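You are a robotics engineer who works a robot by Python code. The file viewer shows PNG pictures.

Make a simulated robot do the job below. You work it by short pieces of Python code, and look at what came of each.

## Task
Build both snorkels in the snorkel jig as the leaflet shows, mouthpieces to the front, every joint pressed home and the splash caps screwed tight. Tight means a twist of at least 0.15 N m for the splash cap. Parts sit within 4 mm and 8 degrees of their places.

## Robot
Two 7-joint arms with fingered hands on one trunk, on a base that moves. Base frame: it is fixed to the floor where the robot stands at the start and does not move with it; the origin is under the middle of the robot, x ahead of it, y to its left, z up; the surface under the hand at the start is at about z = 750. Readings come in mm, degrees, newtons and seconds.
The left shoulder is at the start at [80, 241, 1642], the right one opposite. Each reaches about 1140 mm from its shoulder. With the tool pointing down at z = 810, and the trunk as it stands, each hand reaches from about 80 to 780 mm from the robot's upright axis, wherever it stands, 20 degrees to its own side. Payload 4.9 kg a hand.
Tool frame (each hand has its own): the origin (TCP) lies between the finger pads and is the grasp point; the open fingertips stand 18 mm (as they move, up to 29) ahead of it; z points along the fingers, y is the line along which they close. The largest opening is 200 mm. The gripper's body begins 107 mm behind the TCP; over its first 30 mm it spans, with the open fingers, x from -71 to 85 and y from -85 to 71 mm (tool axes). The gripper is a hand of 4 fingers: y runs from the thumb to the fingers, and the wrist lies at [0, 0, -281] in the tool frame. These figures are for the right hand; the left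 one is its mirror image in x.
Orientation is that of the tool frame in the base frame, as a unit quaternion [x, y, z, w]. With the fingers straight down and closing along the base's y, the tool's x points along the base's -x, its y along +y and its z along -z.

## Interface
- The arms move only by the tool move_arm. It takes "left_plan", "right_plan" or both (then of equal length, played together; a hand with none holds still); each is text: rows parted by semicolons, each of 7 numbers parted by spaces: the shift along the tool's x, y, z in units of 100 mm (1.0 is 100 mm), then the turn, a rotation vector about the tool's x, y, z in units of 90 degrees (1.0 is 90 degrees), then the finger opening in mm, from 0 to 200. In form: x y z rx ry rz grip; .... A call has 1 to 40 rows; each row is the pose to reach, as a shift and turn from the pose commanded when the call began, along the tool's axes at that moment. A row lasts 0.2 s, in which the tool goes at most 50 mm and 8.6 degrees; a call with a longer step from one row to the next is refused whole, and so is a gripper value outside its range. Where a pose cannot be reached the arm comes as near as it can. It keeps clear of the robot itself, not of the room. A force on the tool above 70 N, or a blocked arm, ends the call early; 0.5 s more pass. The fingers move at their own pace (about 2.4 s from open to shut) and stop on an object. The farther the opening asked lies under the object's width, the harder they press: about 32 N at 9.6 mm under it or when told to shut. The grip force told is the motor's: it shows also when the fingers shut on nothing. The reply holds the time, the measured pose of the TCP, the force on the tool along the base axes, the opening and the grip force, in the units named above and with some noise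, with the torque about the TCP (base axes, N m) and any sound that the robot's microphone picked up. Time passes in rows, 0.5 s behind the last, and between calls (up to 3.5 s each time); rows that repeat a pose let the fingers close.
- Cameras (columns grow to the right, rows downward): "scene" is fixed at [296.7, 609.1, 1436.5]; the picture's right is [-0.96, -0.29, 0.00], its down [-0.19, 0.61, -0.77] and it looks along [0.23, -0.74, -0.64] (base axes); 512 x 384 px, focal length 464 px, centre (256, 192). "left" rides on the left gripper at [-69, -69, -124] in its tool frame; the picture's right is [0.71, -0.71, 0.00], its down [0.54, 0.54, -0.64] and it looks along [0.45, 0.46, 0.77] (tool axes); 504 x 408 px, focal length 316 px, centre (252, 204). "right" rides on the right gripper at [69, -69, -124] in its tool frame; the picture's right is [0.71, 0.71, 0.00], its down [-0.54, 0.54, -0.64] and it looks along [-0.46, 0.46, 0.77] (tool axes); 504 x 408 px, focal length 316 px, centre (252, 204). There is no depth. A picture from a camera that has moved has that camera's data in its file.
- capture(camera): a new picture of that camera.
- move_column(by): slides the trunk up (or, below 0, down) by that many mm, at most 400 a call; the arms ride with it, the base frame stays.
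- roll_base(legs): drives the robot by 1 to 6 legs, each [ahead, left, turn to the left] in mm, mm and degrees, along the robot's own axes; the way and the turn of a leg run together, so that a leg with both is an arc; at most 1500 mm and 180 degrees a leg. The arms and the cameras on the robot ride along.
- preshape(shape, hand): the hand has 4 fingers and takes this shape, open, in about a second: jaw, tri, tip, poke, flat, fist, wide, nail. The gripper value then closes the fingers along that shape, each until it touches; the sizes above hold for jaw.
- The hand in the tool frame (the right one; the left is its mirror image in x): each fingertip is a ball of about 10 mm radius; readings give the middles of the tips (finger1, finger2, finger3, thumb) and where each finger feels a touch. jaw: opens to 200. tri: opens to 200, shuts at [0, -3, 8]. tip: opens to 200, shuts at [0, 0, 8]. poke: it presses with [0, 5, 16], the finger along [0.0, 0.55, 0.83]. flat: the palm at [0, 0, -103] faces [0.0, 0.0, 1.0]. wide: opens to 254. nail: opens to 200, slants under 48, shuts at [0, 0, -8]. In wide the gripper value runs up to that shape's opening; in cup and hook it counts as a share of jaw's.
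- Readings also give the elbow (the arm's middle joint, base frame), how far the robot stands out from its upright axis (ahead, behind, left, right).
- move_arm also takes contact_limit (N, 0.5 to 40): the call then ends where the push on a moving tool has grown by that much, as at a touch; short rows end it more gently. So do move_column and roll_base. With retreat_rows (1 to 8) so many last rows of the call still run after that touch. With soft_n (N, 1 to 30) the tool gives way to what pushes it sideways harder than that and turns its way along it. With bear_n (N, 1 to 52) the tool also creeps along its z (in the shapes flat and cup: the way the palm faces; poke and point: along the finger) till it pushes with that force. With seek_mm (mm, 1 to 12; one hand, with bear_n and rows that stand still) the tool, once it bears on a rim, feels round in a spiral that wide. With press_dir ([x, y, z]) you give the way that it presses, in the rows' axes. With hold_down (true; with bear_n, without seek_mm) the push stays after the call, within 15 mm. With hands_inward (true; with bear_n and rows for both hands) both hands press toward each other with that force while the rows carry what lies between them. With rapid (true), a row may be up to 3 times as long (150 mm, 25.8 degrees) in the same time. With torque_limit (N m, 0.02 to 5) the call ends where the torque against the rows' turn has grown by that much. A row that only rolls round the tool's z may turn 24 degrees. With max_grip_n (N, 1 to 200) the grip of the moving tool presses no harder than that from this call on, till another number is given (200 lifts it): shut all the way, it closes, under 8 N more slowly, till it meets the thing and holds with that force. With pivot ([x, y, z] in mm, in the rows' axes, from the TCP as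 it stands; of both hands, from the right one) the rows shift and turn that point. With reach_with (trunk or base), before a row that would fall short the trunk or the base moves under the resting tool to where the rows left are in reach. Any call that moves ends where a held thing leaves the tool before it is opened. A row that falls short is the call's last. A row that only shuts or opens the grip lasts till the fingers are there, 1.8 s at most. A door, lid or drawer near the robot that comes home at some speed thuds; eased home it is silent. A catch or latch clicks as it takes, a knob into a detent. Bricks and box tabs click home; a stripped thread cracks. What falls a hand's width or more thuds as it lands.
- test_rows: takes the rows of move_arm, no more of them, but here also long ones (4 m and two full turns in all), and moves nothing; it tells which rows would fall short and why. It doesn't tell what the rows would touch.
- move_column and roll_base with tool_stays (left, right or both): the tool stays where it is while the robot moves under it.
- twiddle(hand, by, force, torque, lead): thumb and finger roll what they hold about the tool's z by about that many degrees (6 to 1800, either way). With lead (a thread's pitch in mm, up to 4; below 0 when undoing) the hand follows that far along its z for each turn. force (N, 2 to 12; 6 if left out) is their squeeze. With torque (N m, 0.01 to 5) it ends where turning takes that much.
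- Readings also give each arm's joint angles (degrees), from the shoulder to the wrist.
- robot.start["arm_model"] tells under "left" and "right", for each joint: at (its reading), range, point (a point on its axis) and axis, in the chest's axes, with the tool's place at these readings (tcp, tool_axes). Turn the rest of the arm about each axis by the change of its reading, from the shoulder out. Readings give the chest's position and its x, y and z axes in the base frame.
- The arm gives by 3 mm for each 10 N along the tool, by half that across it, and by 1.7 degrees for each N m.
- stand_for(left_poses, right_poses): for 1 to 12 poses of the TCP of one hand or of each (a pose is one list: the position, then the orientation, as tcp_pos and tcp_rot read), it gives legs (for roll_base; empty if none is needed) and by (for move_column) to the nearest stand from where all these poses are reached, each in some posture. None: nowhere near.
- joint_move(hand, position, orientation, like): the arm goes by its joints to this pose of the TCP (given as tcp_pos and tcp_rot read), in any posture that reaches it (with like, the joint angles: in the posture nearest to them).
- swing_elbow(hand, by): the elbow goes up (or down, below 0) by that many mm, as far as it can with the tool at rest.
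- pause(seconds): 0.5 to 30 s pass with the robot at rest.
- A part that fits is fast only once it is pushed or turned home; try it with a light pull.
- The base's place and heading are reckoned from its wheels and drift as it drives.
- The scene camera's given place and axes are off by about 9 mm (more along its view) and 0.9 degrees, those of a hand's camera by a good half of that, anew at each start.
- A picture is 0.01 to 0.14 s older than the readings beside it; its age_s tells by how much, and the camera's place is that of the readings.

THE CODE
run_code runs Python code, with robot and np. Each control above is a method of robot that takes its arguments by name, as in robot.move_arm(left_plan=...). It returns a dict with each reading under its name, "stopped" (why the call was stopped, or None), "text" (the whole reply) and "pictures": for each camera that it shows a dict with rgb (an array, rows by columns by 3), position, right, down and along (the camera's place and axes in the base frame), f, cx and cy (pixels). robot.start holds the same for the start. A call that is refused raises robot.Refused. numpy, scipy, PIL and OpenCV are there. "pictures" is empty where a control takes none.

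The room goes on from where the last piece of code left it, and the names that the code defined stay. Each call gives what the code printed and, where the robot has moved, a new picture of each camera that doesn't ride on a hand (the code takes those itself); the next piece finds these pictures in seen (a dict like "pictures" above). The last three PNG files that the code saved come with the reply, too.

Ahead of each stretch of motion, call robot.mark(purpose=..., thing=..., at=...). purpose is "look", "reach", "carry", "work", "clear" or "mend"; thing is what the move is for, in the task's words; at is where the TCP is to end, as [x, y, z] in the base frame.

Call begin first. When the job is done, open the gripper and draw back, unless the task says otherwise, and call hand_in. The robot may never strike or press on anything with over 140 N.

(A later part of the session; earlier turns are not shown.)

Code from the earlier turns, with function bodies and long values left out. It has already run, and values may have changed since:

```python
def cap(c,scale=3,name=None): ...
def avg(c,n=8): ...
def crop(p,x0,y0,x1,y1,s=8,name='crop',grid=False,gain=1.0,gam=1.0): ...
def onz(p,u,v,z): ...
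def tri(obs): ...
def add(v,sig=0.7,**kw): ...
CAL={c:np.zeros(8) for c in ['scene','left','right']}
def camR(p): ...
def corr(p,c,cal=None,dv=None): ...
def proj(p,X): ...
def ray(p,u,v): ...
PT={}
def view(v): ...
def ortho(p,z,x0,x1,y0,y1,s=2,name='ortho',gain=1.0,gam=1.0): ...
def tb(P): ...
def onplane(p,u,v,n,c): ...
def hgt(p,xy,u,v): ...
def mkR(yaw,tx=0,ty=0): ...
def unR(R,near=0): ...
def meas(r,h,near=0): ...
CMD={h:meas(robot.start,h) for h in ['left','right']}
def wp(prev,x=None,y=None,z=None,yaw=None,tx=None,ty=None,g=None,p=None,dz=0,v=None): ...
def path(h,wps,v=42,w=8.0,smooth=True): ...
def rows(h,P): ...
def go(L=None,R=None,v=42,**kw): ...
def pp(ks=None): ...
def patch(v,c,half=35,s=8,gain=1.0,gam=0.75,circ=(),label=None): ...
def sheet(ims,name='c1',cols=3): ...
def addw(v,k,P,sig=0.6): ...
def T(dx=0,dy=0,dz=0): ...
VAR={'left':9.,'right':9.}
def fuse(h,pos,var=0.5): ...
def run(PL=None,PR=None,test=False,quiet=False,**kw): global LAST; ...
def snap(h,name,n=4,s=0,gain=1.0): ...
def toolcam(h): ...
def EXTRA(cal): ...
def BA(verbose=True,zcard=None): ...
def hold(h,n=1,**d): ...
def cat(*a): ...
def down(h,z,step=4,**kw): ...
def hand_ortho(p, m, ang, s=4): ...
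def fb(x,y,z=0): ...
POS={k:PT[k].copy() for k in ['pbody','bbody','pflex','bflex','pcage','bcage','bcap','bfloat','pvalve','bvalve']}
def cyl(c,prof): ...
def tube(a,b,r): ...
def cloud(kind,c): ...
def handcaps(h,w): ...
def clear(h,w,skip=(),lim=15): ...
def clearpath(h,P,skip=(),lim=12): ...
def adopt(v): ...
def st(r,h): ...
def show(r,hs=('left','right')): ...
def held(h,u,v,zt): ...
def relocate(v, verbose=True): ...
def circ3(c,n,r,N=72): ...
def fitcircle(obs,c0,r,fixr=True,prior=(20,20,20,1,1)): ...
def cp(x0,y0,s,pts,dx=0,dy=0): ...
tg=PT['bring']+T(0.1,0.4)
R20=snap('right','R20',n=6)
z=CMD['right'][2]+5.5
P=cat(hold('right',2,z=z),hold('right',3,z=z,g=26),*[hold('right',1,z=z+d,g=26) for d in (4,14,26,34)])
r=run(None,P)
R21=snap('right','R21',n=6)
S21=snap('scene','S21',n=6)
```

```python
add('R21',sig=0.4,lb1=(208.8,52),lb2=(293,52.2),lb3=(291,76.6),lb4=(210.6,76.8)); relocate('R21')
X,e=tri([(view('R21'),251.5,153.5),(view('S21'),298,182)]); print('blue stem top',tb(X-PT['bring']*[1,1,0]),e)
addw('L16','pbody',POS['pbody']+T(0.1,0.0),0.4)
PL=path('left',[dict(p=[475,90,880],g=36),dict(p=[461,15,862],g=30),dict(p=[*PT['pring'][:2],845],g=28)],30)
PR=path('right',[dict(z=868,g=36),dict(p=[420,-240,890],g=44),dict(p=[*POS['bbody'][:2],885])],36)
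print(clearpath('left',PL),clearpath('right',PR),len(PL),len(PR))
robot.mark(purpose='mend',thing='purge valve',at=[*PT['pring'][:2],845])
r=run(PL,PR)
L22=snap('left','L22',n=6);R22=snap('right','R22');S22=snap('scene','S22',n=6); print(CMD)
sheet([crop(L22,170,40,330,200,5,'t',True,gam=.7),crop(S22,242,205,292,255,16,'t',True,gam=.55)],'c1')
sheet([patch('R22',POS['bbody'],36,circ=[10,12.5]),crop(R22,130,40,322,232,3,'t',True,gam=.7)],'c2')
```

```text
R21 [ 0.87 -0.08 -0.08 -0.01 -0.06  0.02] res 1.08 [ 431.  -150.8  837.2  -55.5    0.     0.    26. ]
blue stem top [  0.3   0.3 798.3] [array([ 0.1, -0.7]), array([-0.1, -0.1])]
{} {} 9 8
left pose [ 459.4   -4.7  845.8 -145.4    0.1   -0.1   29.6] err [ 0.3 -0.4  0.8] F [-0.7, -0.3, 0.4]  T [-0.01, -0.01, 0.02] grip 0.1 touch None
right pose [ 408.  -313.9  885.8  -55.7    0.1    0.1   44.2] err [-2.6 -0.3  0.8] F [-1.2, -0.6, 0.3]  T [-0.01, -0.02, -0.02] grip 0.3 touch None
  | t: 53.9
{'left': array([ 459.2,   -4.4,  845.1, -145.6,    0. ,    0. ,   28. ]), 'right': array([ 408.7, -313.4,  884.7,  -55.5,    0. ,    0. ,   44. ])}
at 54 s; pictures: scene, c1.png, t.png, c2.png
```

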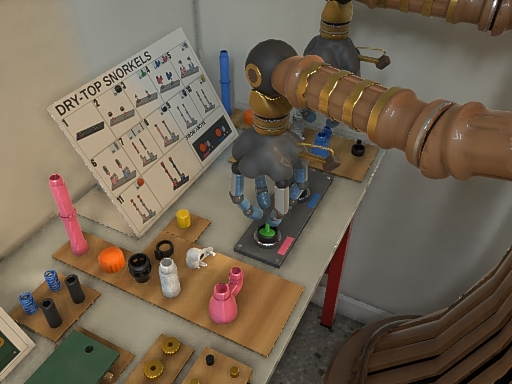

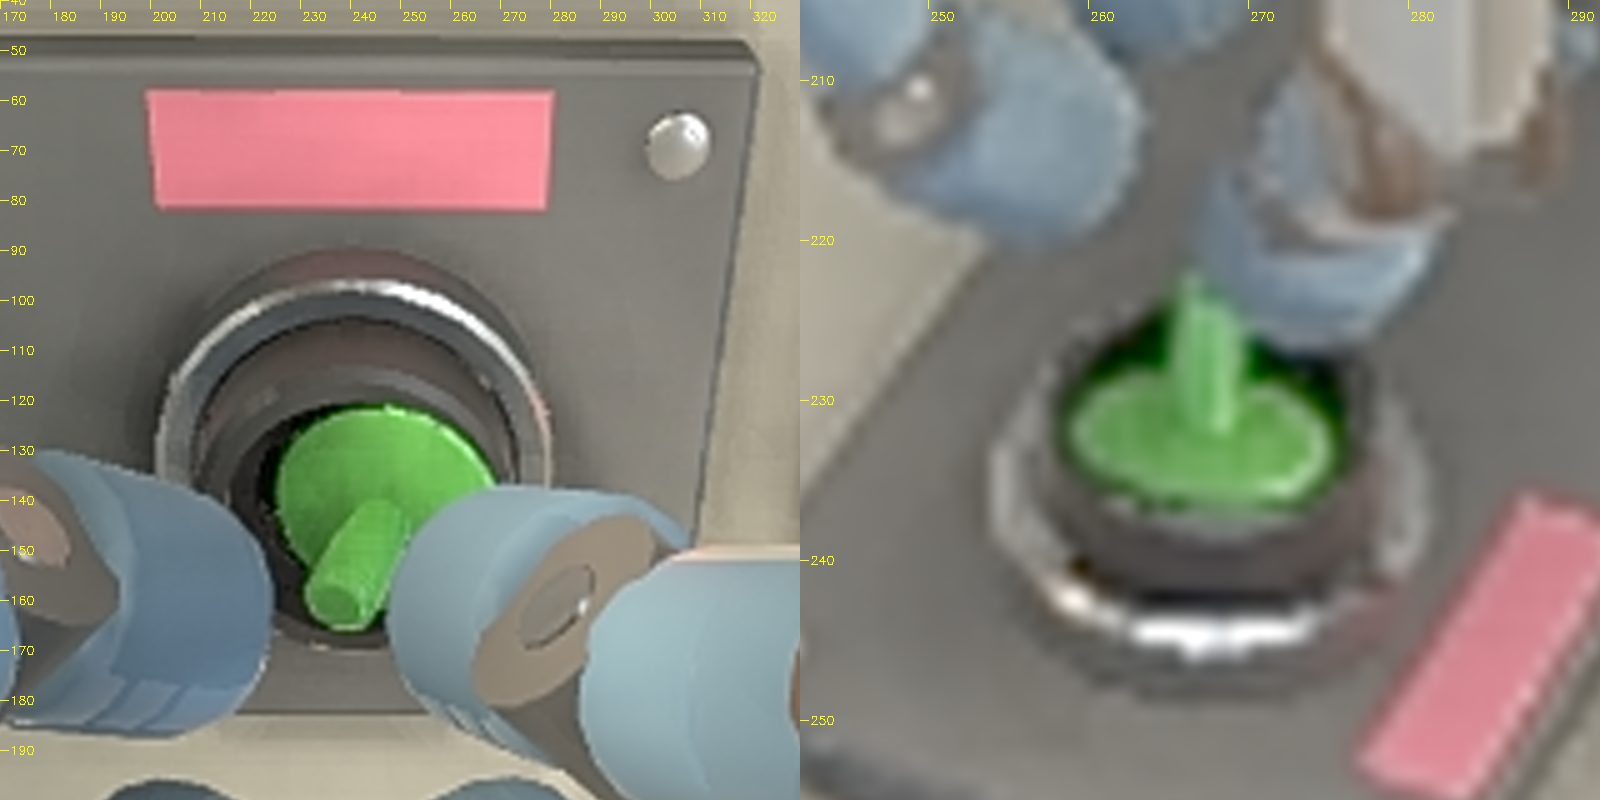

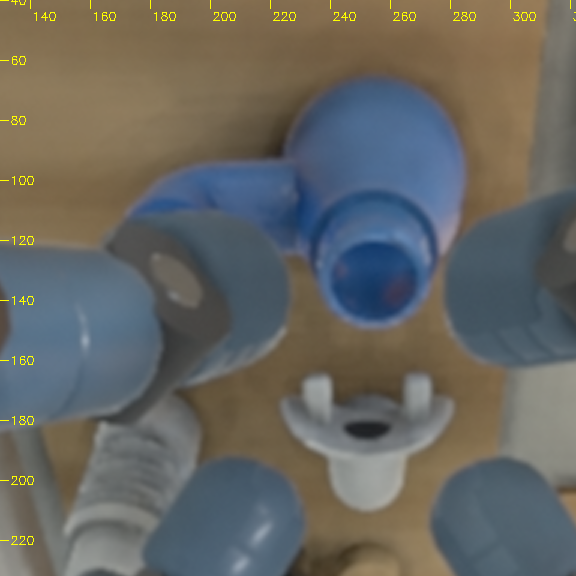

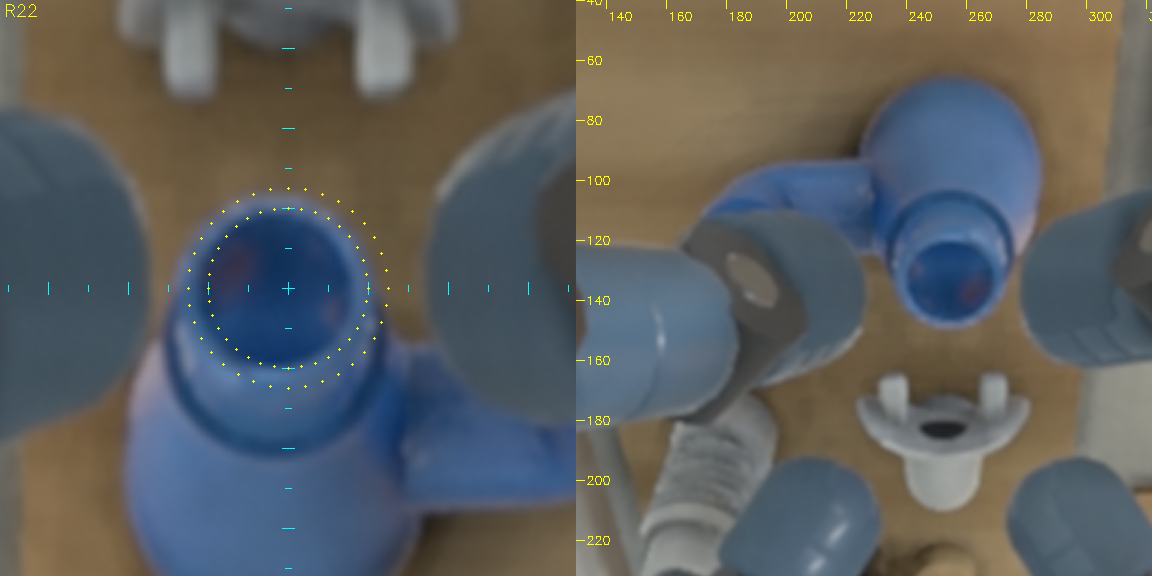

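```python
add('L22',sig=0.4,lp1=(199.1,57.8),lp2=(281,58),lp3=(279.4,82),lp4=(201.3,81.6),sFL=(305.7,69)); relocate('L22')
addw('R22','bbody',POS['bbody']+T(0.1,1.5),0.4)
tg=PT['pring']+T(-0.3,0)
P=path('left',[dict(p=[*tg[:2],822],g=32),dict(z=807,v=7)],14); e=P[-1]
r=run(P)
L23=snap('left','L23'); a=crop(L23,170,100,310,240,5,'t',True,gam=.7)
r=run(np.array([wp(CMD['left'],g=g) for g in (28,24,20,17,17)]),max_grip_n=6); st(r,'left')
L24=snap('left','L24');S24=snap('scene','S24',n=6)
sheet([a,crop(L24,170,100,310,240,5,'t',True,gam=.7)],'c1')
```

```text
L22 [-0.14 -0.64 -0.3  -0.04  0.02 -0.02] res 1.17 [ 459.    -5.2  844.7 -145.6    0.     0.    28. ]
left pose [ 458.4   -4.4  806.7 -145.4    0.     0.    32.7] err [-0.4 -0.2 -0.3] F [0.9, 0.5, -0.2]  T [0.0, 0.01, 0.02] grip 0.0 touch None
  | t: 55.4
left pose [ 458.5   -4.4  807.1 -145.4    0.     0.    15.8] err [ 0.2 -0.2  0.7] F [1.3, -0.1, 0.9] [0.11, -0.1, -0.02] T [0.02, 0.01, 0.02] grip 0.0 touch [None, None, None, [0.3, -18.9, 19.8]]
  | t: 58.7
   left tips [[-18.2, -0.2, 7.1], [0.5, 16.9, 8.1], [17.6, -0.1, 7.5], [-0.1, -18.0, 8.0]] touch [None, None, None, [0.3, -18.9, 19.8]]
at 59 s; pictures: scene, t.png, c1.png
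```

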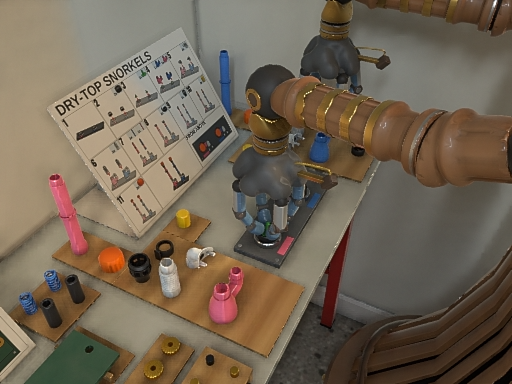

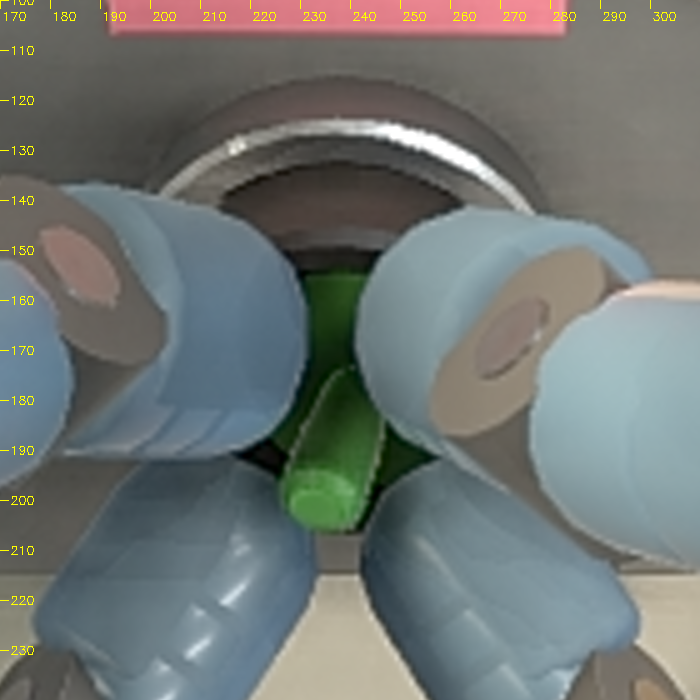

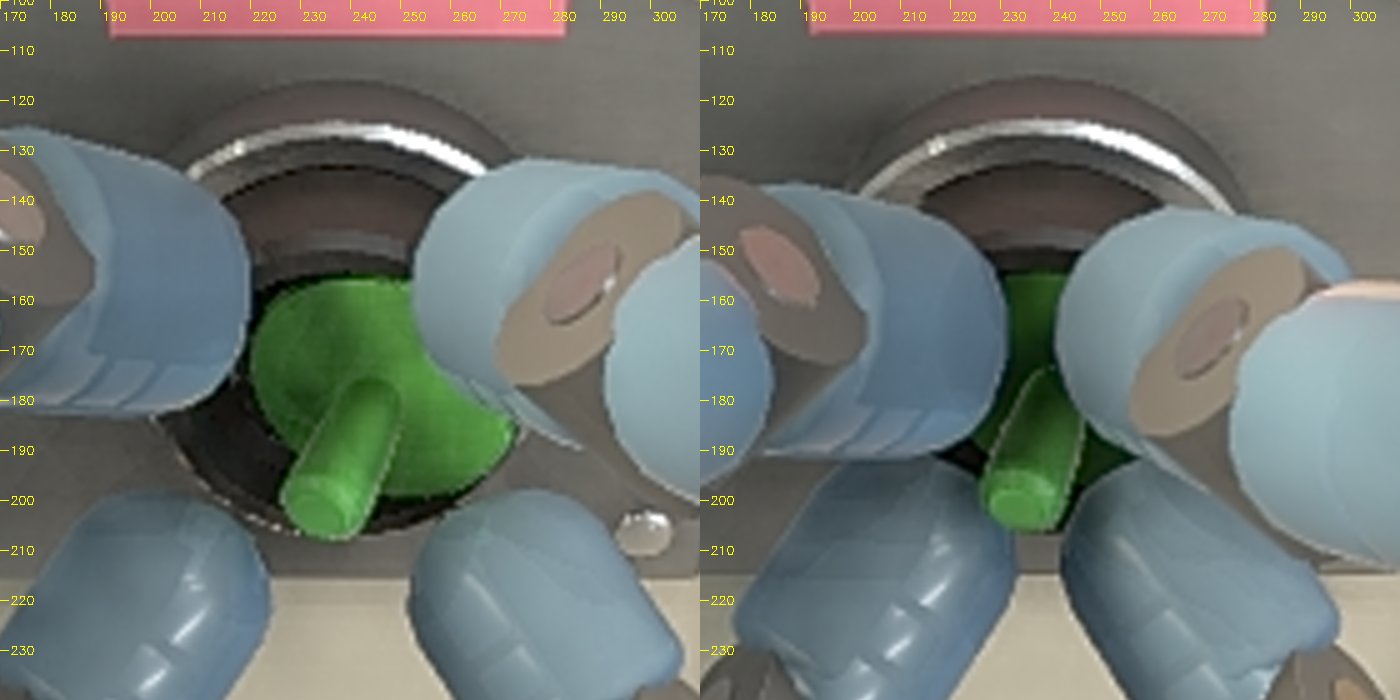

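```python
c=CMD['left'][:3]+T(0,-1.2)
r=run(cat(hold('left',1,p=c,g=10),hold('left',3,p=c,g=0)),max_grip_n=12); st(r,'left')
L25=snap('left','L25');S25=snap('scene','S25',n=6)
sheet([crop(L25,170,100,310,240,5,'t',True,gam=.7),crop(S25,245,208,289,252,16,'t',True,gam=.55)],'c1')
```

```text
left pose [ 458.    -5.3  807.5 -145.4    0.     0.     7.7] err [0.  0.1 1.2] F [0.1, -0.3, -0.3] [0.2, 0.13, -0.07] T [0.0, 0.04, 0.0] grip 11.9 touch [[-3.9, 0.6, 7.2], [-0.2, 4.4, 7.1], [3.5, 0.3, 6.4], [0.1, -5.3, 6.9]]
  | t: 60.2
   left tips [[-11.8, -0.2, 7.1], [0.4, 10.8, 7.2], [10.8, 0.0, 6.7], [-0.6, -12.0, 7.0]] touch [[-3.9, 0.6, 7.2], [-0.2, 4.4, 7.1], [3.5, 0.3, 6.4], [0.1, -5.3, 6.9]]
at 60 s; pictures: scene, t.png, c1.png
```

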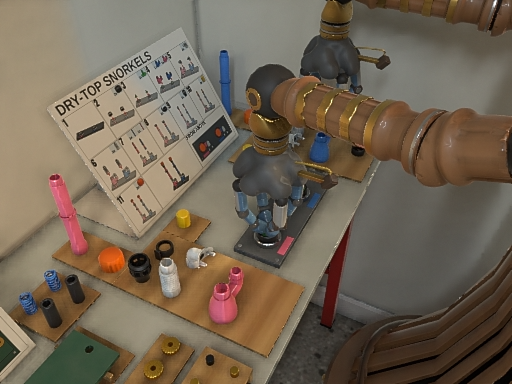

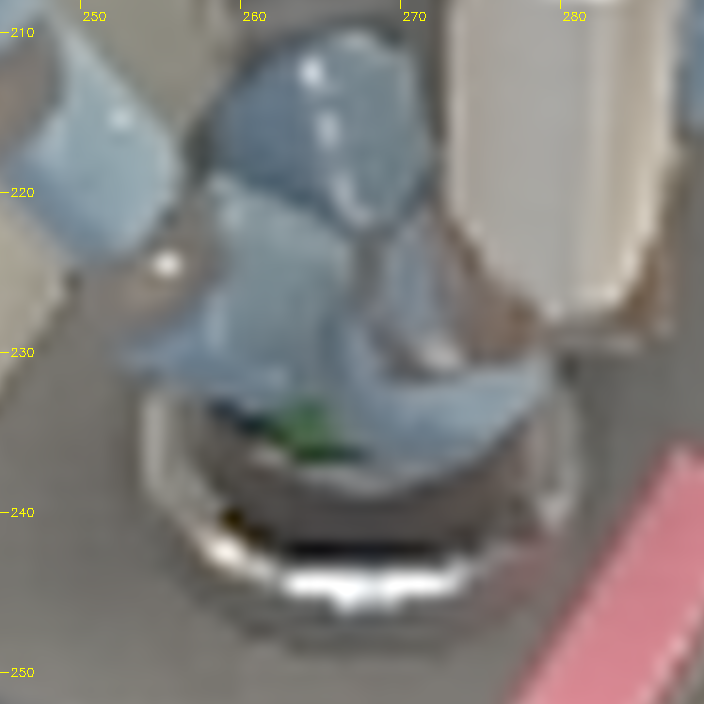

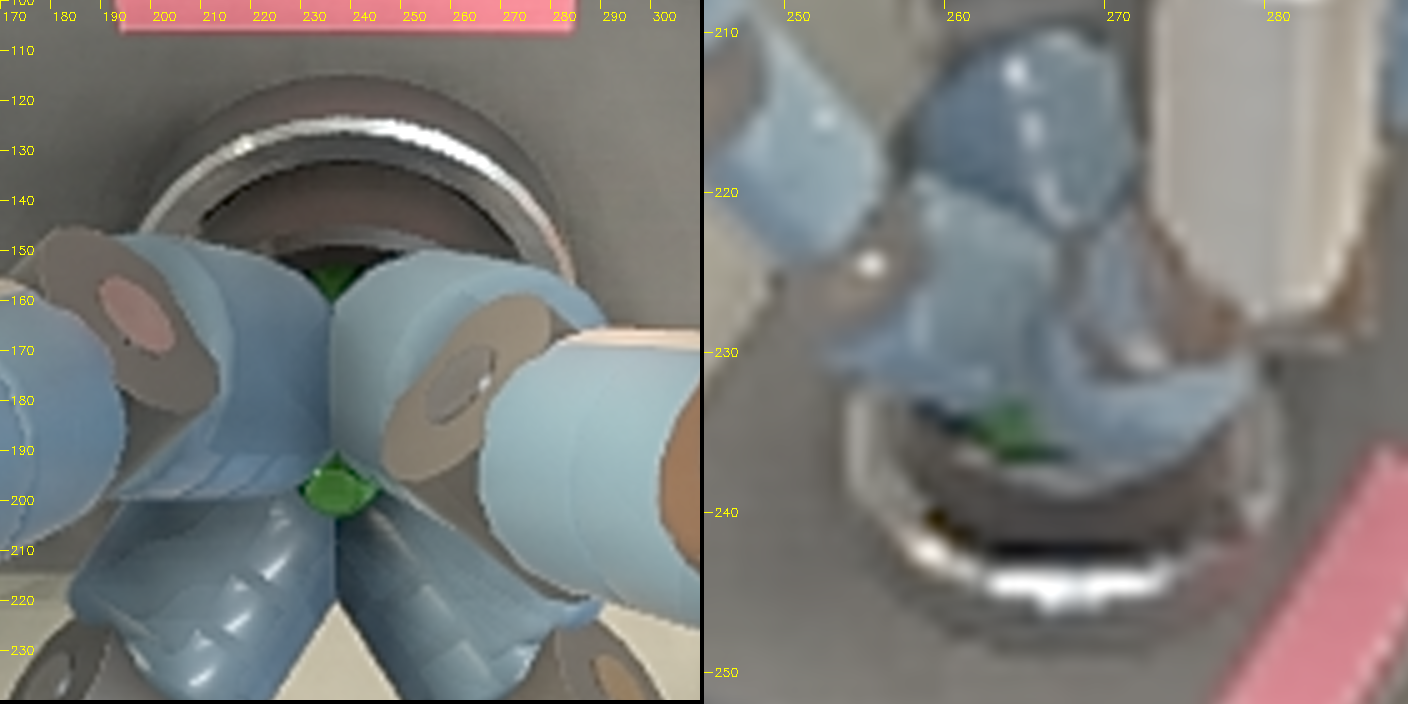

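```python
robot.mark(purpose='work',thing='purge cap',at=[*CMD['left'][:2],801])
c=CMD['left'][:3]+T(0,0.6)
r=run(hold('left',8,p=c),bear_n=16); st(r,'left')
L26=snap('left','L26');S26=snap('scene','S26',n=6)
sheet([crop(L26,170,100,310,240,5,'t',True,gam=.7),crop(S26,245,208,289,252,16,'t',True,gam=.55)],'c1')
```

```text
left pose [ 458.7   -5.   801.7 -145.6    0.    -0.1    7.7] err [ 0.6 -0.3 -4.7] F [-1.3, 1.0, 18.2] [-2.14, 0.37, 14.41] T [0.02, 0.02, 0.01] grip 12.3 touch [[-4.9, 0.2, 6.7], [0.0, 4.3, 6.9], [3.7, 0.0, 7.0], [0.2, -5.2, 7.6]]
  | t: 62.0 | heard: snap
   left tips [[-11.2, -0.1, 7.5], [0.4, 10.8, 7.2], [10.8, 0.0, 6.7], [-0.6, -12.0, 7.0]] touch [[-4.9, 0.2, 6.7], [0.0, 4.3, 6.9], [3.7, 0.0, 7.0], [0.2, -5.2, 7.6]]
at 62 s; pictures: scene, t.png, c1.png
```

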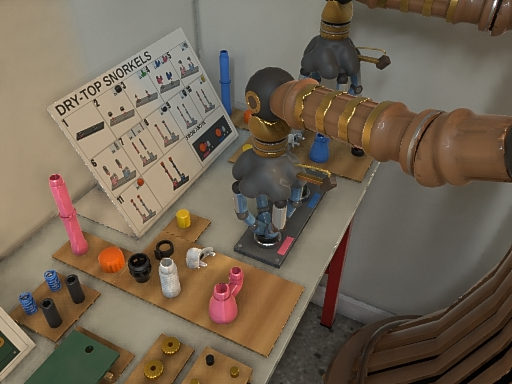

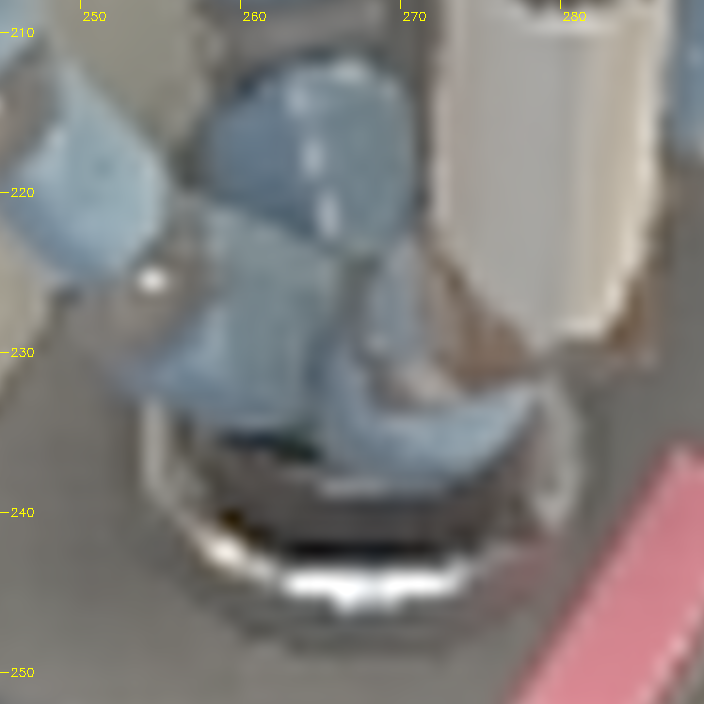

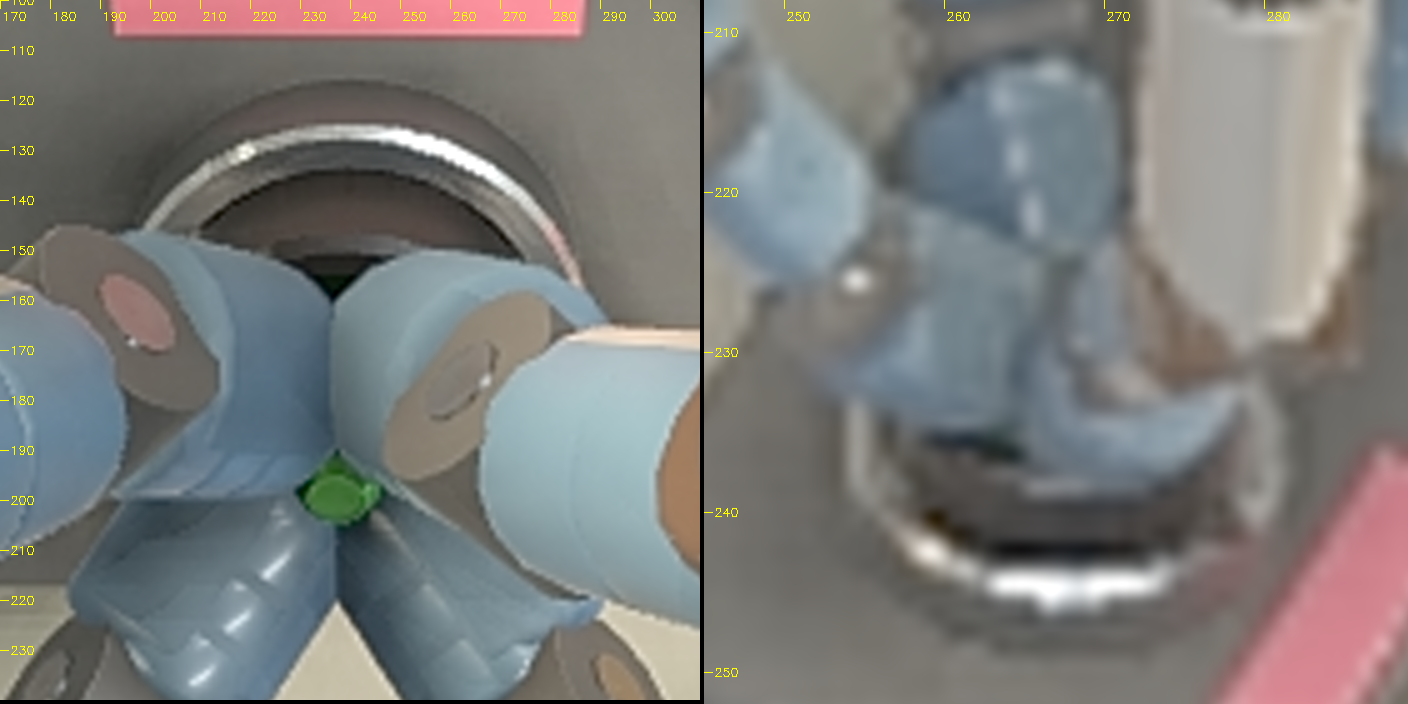

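```python
robot.mark(purpose='clear',thing='purge valve',at=[*CMD['left'][:2],840])
z=CMD['left'][2]+7
P=cat(hold('left',2,z=z),hold('left',3,z=z,g=28),*[hold('left',1,z=z+d,g=28) for d in (4,14,28,40)])
VAR['left']=4
r=run(P)
L27=snap('left','L27',n=6);S27=snap('scene','S27',n=10); print(CMD['left'])
sheet([crop(L27,170,40,330,200,5,'t',True,gam=.7),crop(S27,242,205,292,255,16,'t',True,gam=.55)],'c1')
sheet([crop(L27,0,40,160,200,5,'t',True,gam=.7),crop(S27,272,160,322,210,16,'t',True,gam=.55)],'c2')
```

```text
left pose [ 458.2   -4.2  843.1 -145.6    0.     0.    28.6] err [-0.7  0.9 -0.2] F [-1.1, -0.4, 0.8]  T [-0.01, 0.01, 0.01] grip 0.1 touch None
  | t: 65.1
[ 458.2   -4.8  842.8 -145.6    0.     0.    28. ]
at 65 s; pictures: scene, c1.png, t.png, c2.png
```

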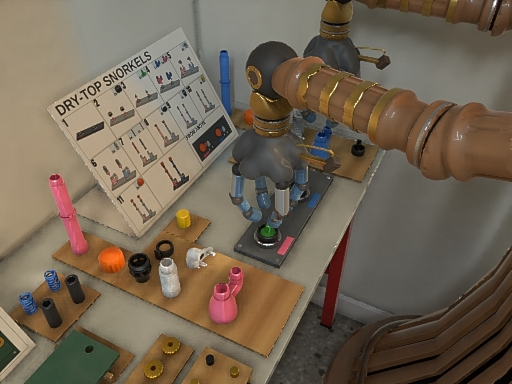

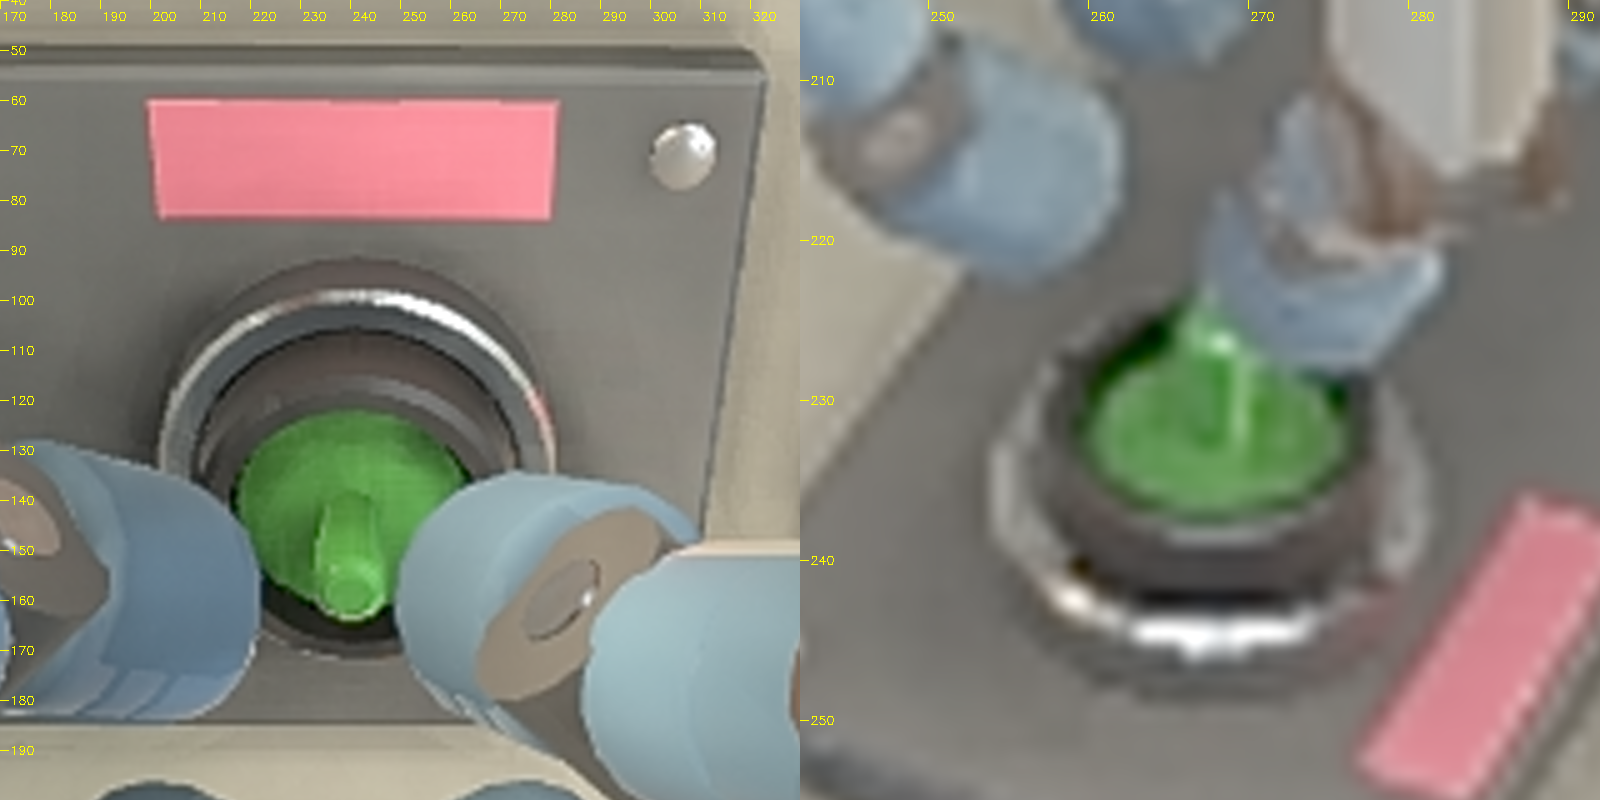

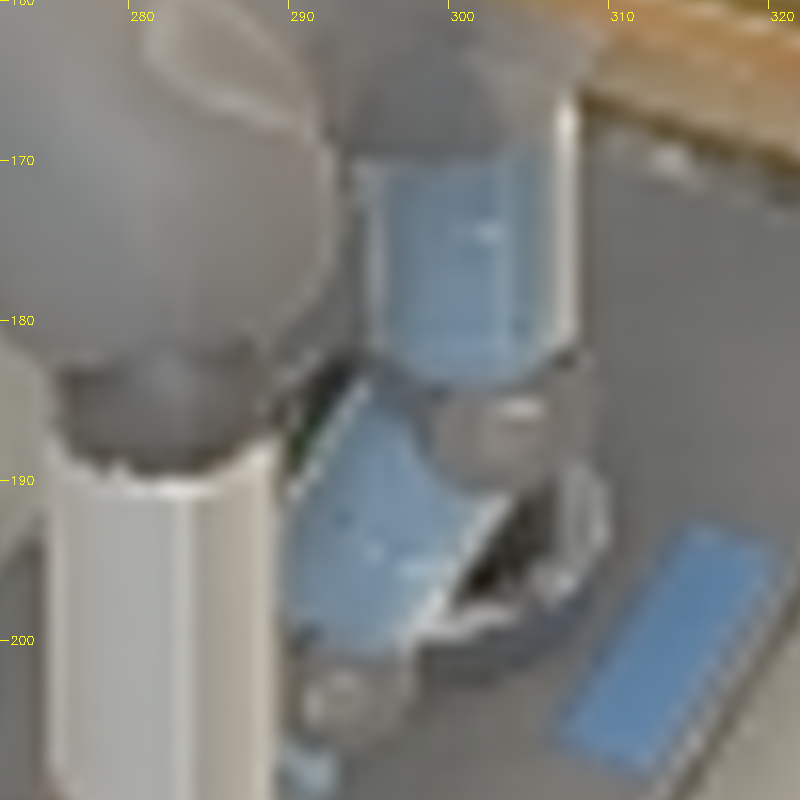

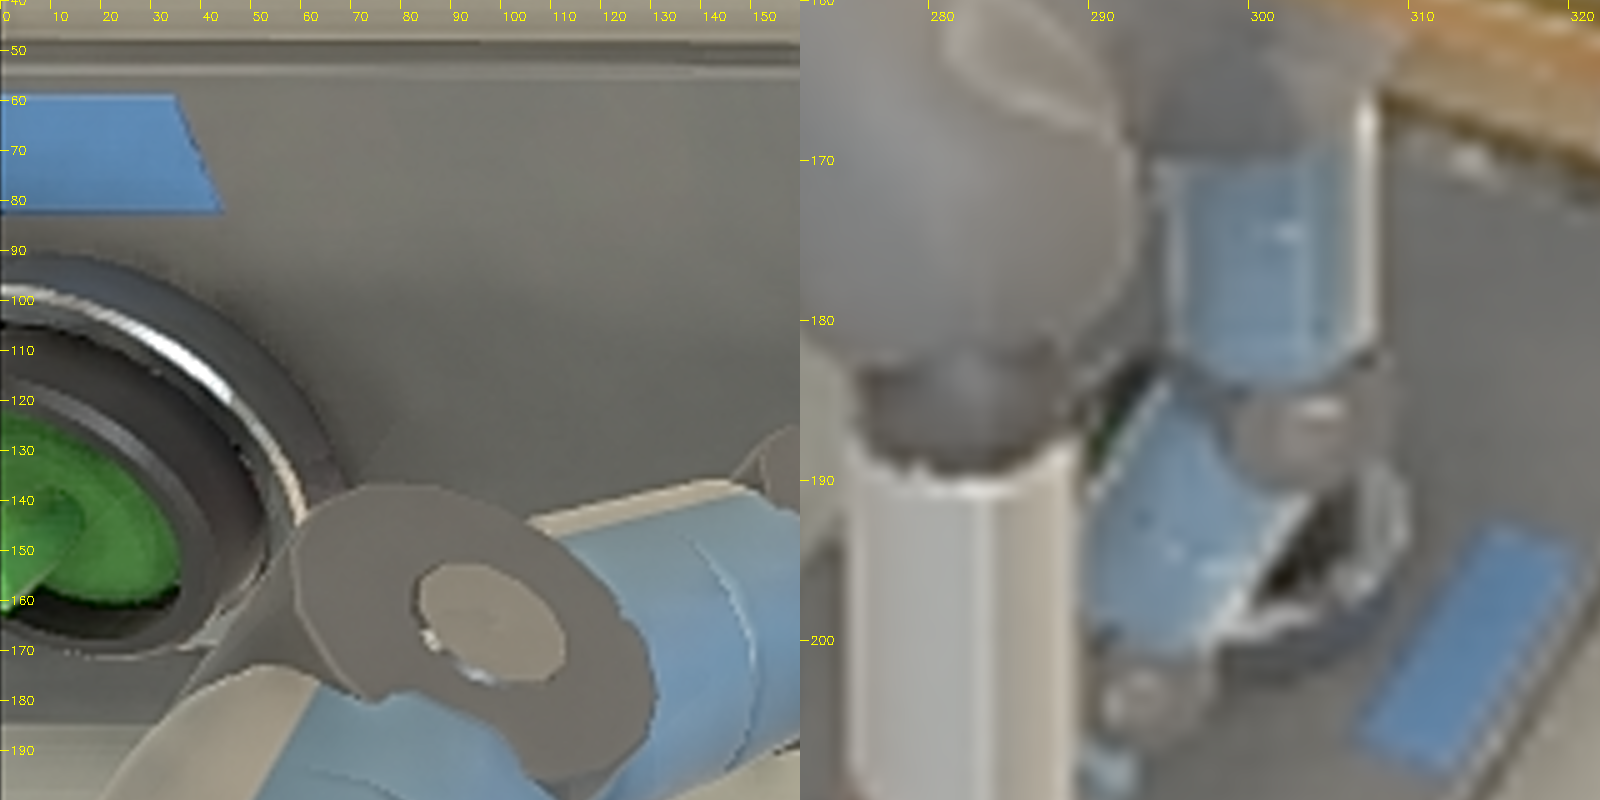

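```python
add('L27',sig=0.4,lp1=(199.4,59.8),lp2=(281.8,60),lp3=(280.1,84),lp4=(201.7,83.5),sFL=(306.7,71),lb2=(35.2,59),lb3=(45,82.8))
s=BA(verbose=False); adopt('L27'); adopt('R22'); pp(['pring','bring','pbody','bbody'])
for c in CAL: print(c,np.array2string(CAL[c][:6],precision=2))
POS['pbody']=PT['pbody'].copy();POS['bbody']=PT['bbody'].copy()
PL=path('left',[dict(p=[465,40,872],g=40),dict(p=[484,160,872],g=44),dict(p=[*POS['pbody'][:2],852],v=20),dict(z=822.5,v=12)],36)
PR=path('right',[dict(p=[422,-225,878],g=24),dict(p=[430,-165,860],g=18),dict(p=[*PT['bring'][:2],830],v=16),dict(z=816,v=9)],24)
print(clearpath('left',PL),clearpath('right',PR),len(PL),len(PR))
robot.mark(purpose='reach',thing='pink body',at=[*POS['pbody'][:2],822.5])
r=run(PL,PR,max_grip_n=14)
L28=snap('left','L28');R28=snap('right','R28'); print(CMD)
sheet([crop(L28,150,90,330,270,4,'t',True,gam=.8),crop(R28,170,50,350,230,4,'t',True,gam=.6)],'c1')
sheet([patch('L28',POS['pbody'],36,circ=[10,12.5]),patch('R28',[*PT['bring'][:2],798.3],36,circ=[3])],'c2')
```

```text
pring [459.5  -4.2 772.4] [452.5  80.  772.4]
bring [ 431.7 -151.2  772.5] [452.  -69.6 772.5]
pbody [487.9 179.5 821.1] [446.8 265.8 821.1]
bbody [ 411.2 -313.   821.3] [ 461.5 -232.5  821.3]
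scene [-9.61  6.32 -2.5  -0.97  0.76  0.33]
left [ 6.98 -4.85 -2.07 -0.17  0.3   0.04]
right [ 0.36  1.03 -2.56 -0.43 -0.14  0.03]
{'pbody': 6.2} {'bpurge': 9.1} 11 13
left pose [ 488.   181.5  822.5 -145.6    0.     0.    43.8] err [0.1 2.  0. ] F [0.4, 0.4, -0.4]  T [-0.01, 0.0, 0.01] grip 0.0 touch None
right pose [ 433.2 -150.9  813.7  -55.7   -0.     0.2   19.1] err [ 1.5  0.3 -2.3] F [0.4, 0.4, 0.4]  T [0.01, 0.01, -0.01] grip 0.0 touch None
  | t: 67.9
{'left': array([ 487.4,  181.3,  822. , -145.6,    0. ,    0. ,   44. ]), 'right': array([ 433. , -151.6,  814.2,  -55.5,    0. ,    0. ,   18. ])}
at 68 s; pictures: scene, t.png, c1.png, c2.png
```

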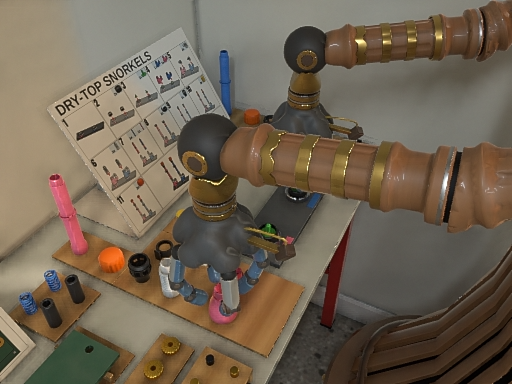

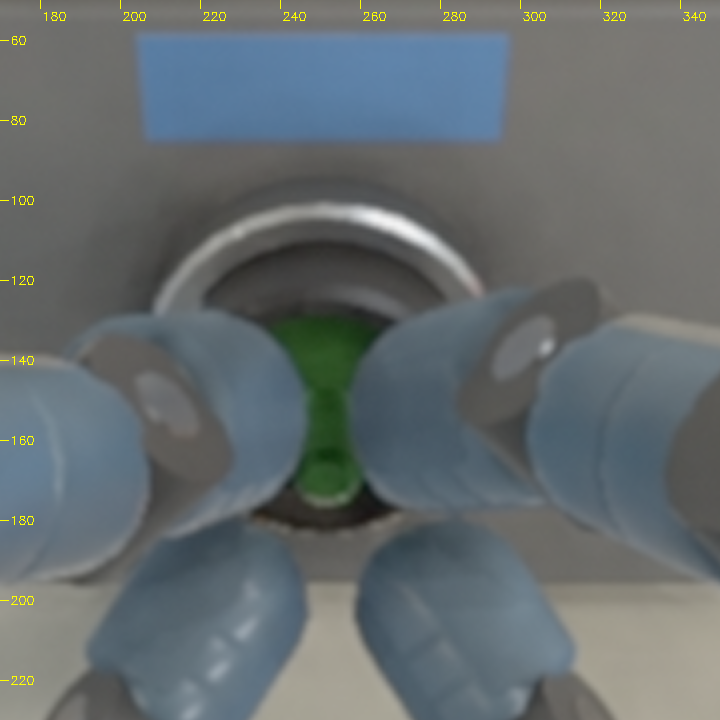

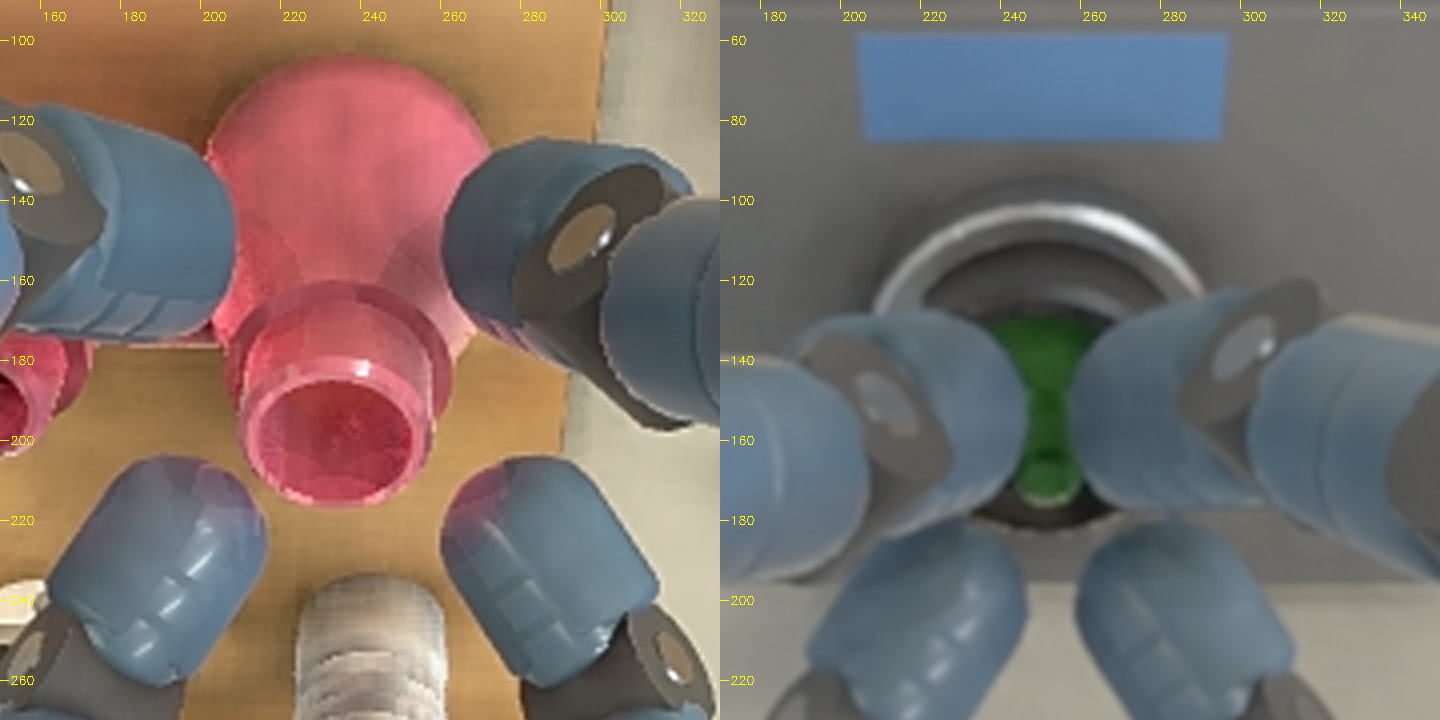

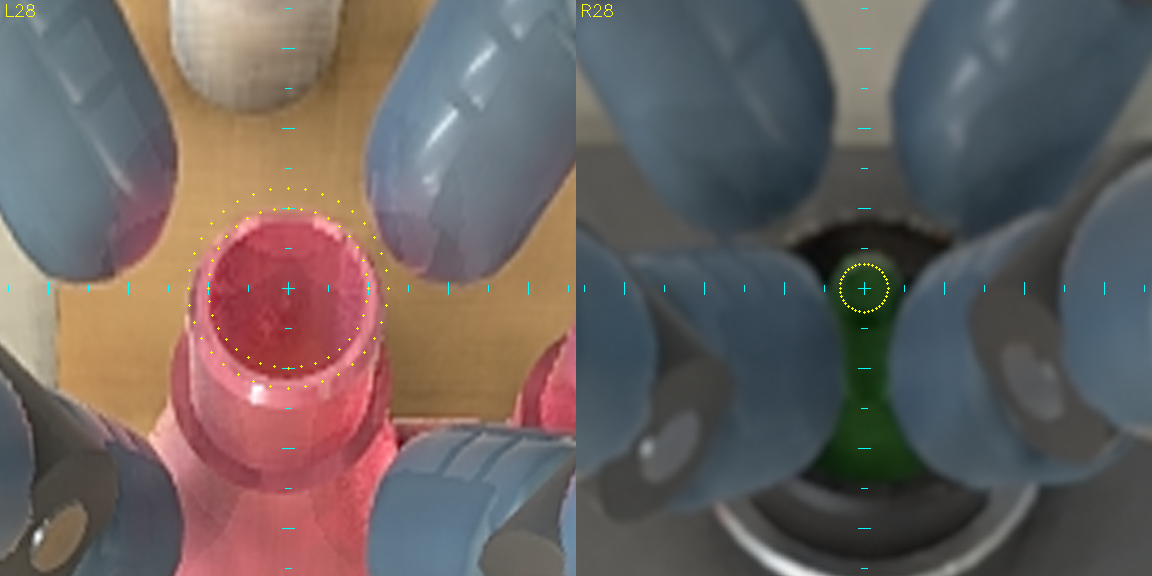

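```python
add('R28',sig=0.4,lb1=(203.8,58.2),lb2=(297.2,58.2),lb3=(295,85.4),lb4=(206.2,85.5)); relocate('R28')
a=np.r_[(POS['pbody']+T(-0.7,0))[:2],822]; b=np.r_[PT['bring'][:2],804.2]
PL=cat(hold('left',2,p=a),hold('left',1,p=a,g=30),hold('left',3,p=a,g=12))
PR=cat(hold('right',1,p=b+[0,0,4]),hold('right',1,p=b),hold('right',1,p=b,g=10),hold('right',3,p=b,g=0))
r=run(PL,PR,max_grip_n=20)
robot.mark(purpose='work',thing='purge valve',at=[*b[:2],802])
r=run(None,hold('right',6),bear_n=17); st(r,'right'); st(r,'left')
L29=snap('left','L29');R29=snap('right','R29'); print(CMD)
sheet([crop(L29,150,90,330,270,4,'t',True,gam=.8),crop(R29,170,50,350,230,4,'t',True,gam=.6)],'c1')
```

```text
R28 [ 0.53  0.85  0.21  0.06 -0.04  0.01] res 0.78 [ 433.6 -150.6  814.5  -55.5    0.     0.    18. ]
left pose [ 489.9  177.7  823.6 -145.4    0.     0.    21.4] err [ 2.7 -1.9  1.6] F [0.9, 0.0, 0.6] [0.34, 0.15, 0.77] T [-0.03, -0.04, 0.0] grip 19.7 touch [[-15.9, -0.4, 15.1], [-0.9, 13.0, 7.5], [14.8, 0.5, 13.4], [0.3, -12.1, 7.1]]
right pose [ 430.7 -152.1  804.9  -55.7   -0.1    0.1   15.9] err [-1.  -0.9  0.7] F [0.5, 0.2, -0.2] [0.11, 0.01, 0.11] T [-0.03, -0.02, 0.0] grip 19.6 touch [[4.8, 0.0, 5.4], [0.0, 2.5, 4.5], [-4.0, 0.0, 5.2], [0.2, -5.6, 5.3]]
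  | t: 70.8
right pose [ 431.9 -150.4  801.2  -55.7   -0.     0.2   16.2] err [ 0.5  1.  -3.2] F [-2.0, -0.2, 15.3] [-0.86, 0.4, 14.08] T [-0.05, 0.05, 0.0] grip 20.4 touch [[5.3, 0.1, 3.6], [0.5, 3.9, 3.7], [-4.3, 0.1, 4.3], [-0.1, -6.1, 5.6]]
  | t: 72.4
   right tips [[10.0, -0.9, 4.3], [0.0, 10.0, 4.0], [-11.3, -1.0, 4.5], [-0.5, -11.6, 5.2]] touch [[5.3, 0.1, 3.6], [0.5, 3.9, 3.7], [-4.3, 0.1, 4.3], [-0.1, -6.1, 5.6]]
   left tips [[-18.8, -0.1, 7.4], [0.8, 19.2, 7.0], [18.8, -0.1, 7.0], [0.6, -19.2, 7.4]] touch [[-16.1, -0.7, 15.0], [-1.5, 12.9, 7.7], [14.0, 1.5, 13.9], [-0.6, -12.5, 8.4]]
{'left': array([ 488.4,  179. ,  822.6, -145.6,    0. ,    0. ,   12. ]), 'right': array([ 432.2, -150.4,  796.6,  -55.5,    0. ,    0. ,    0. ])}
at 72 s; pictures: scene, t.png, c1.png
```

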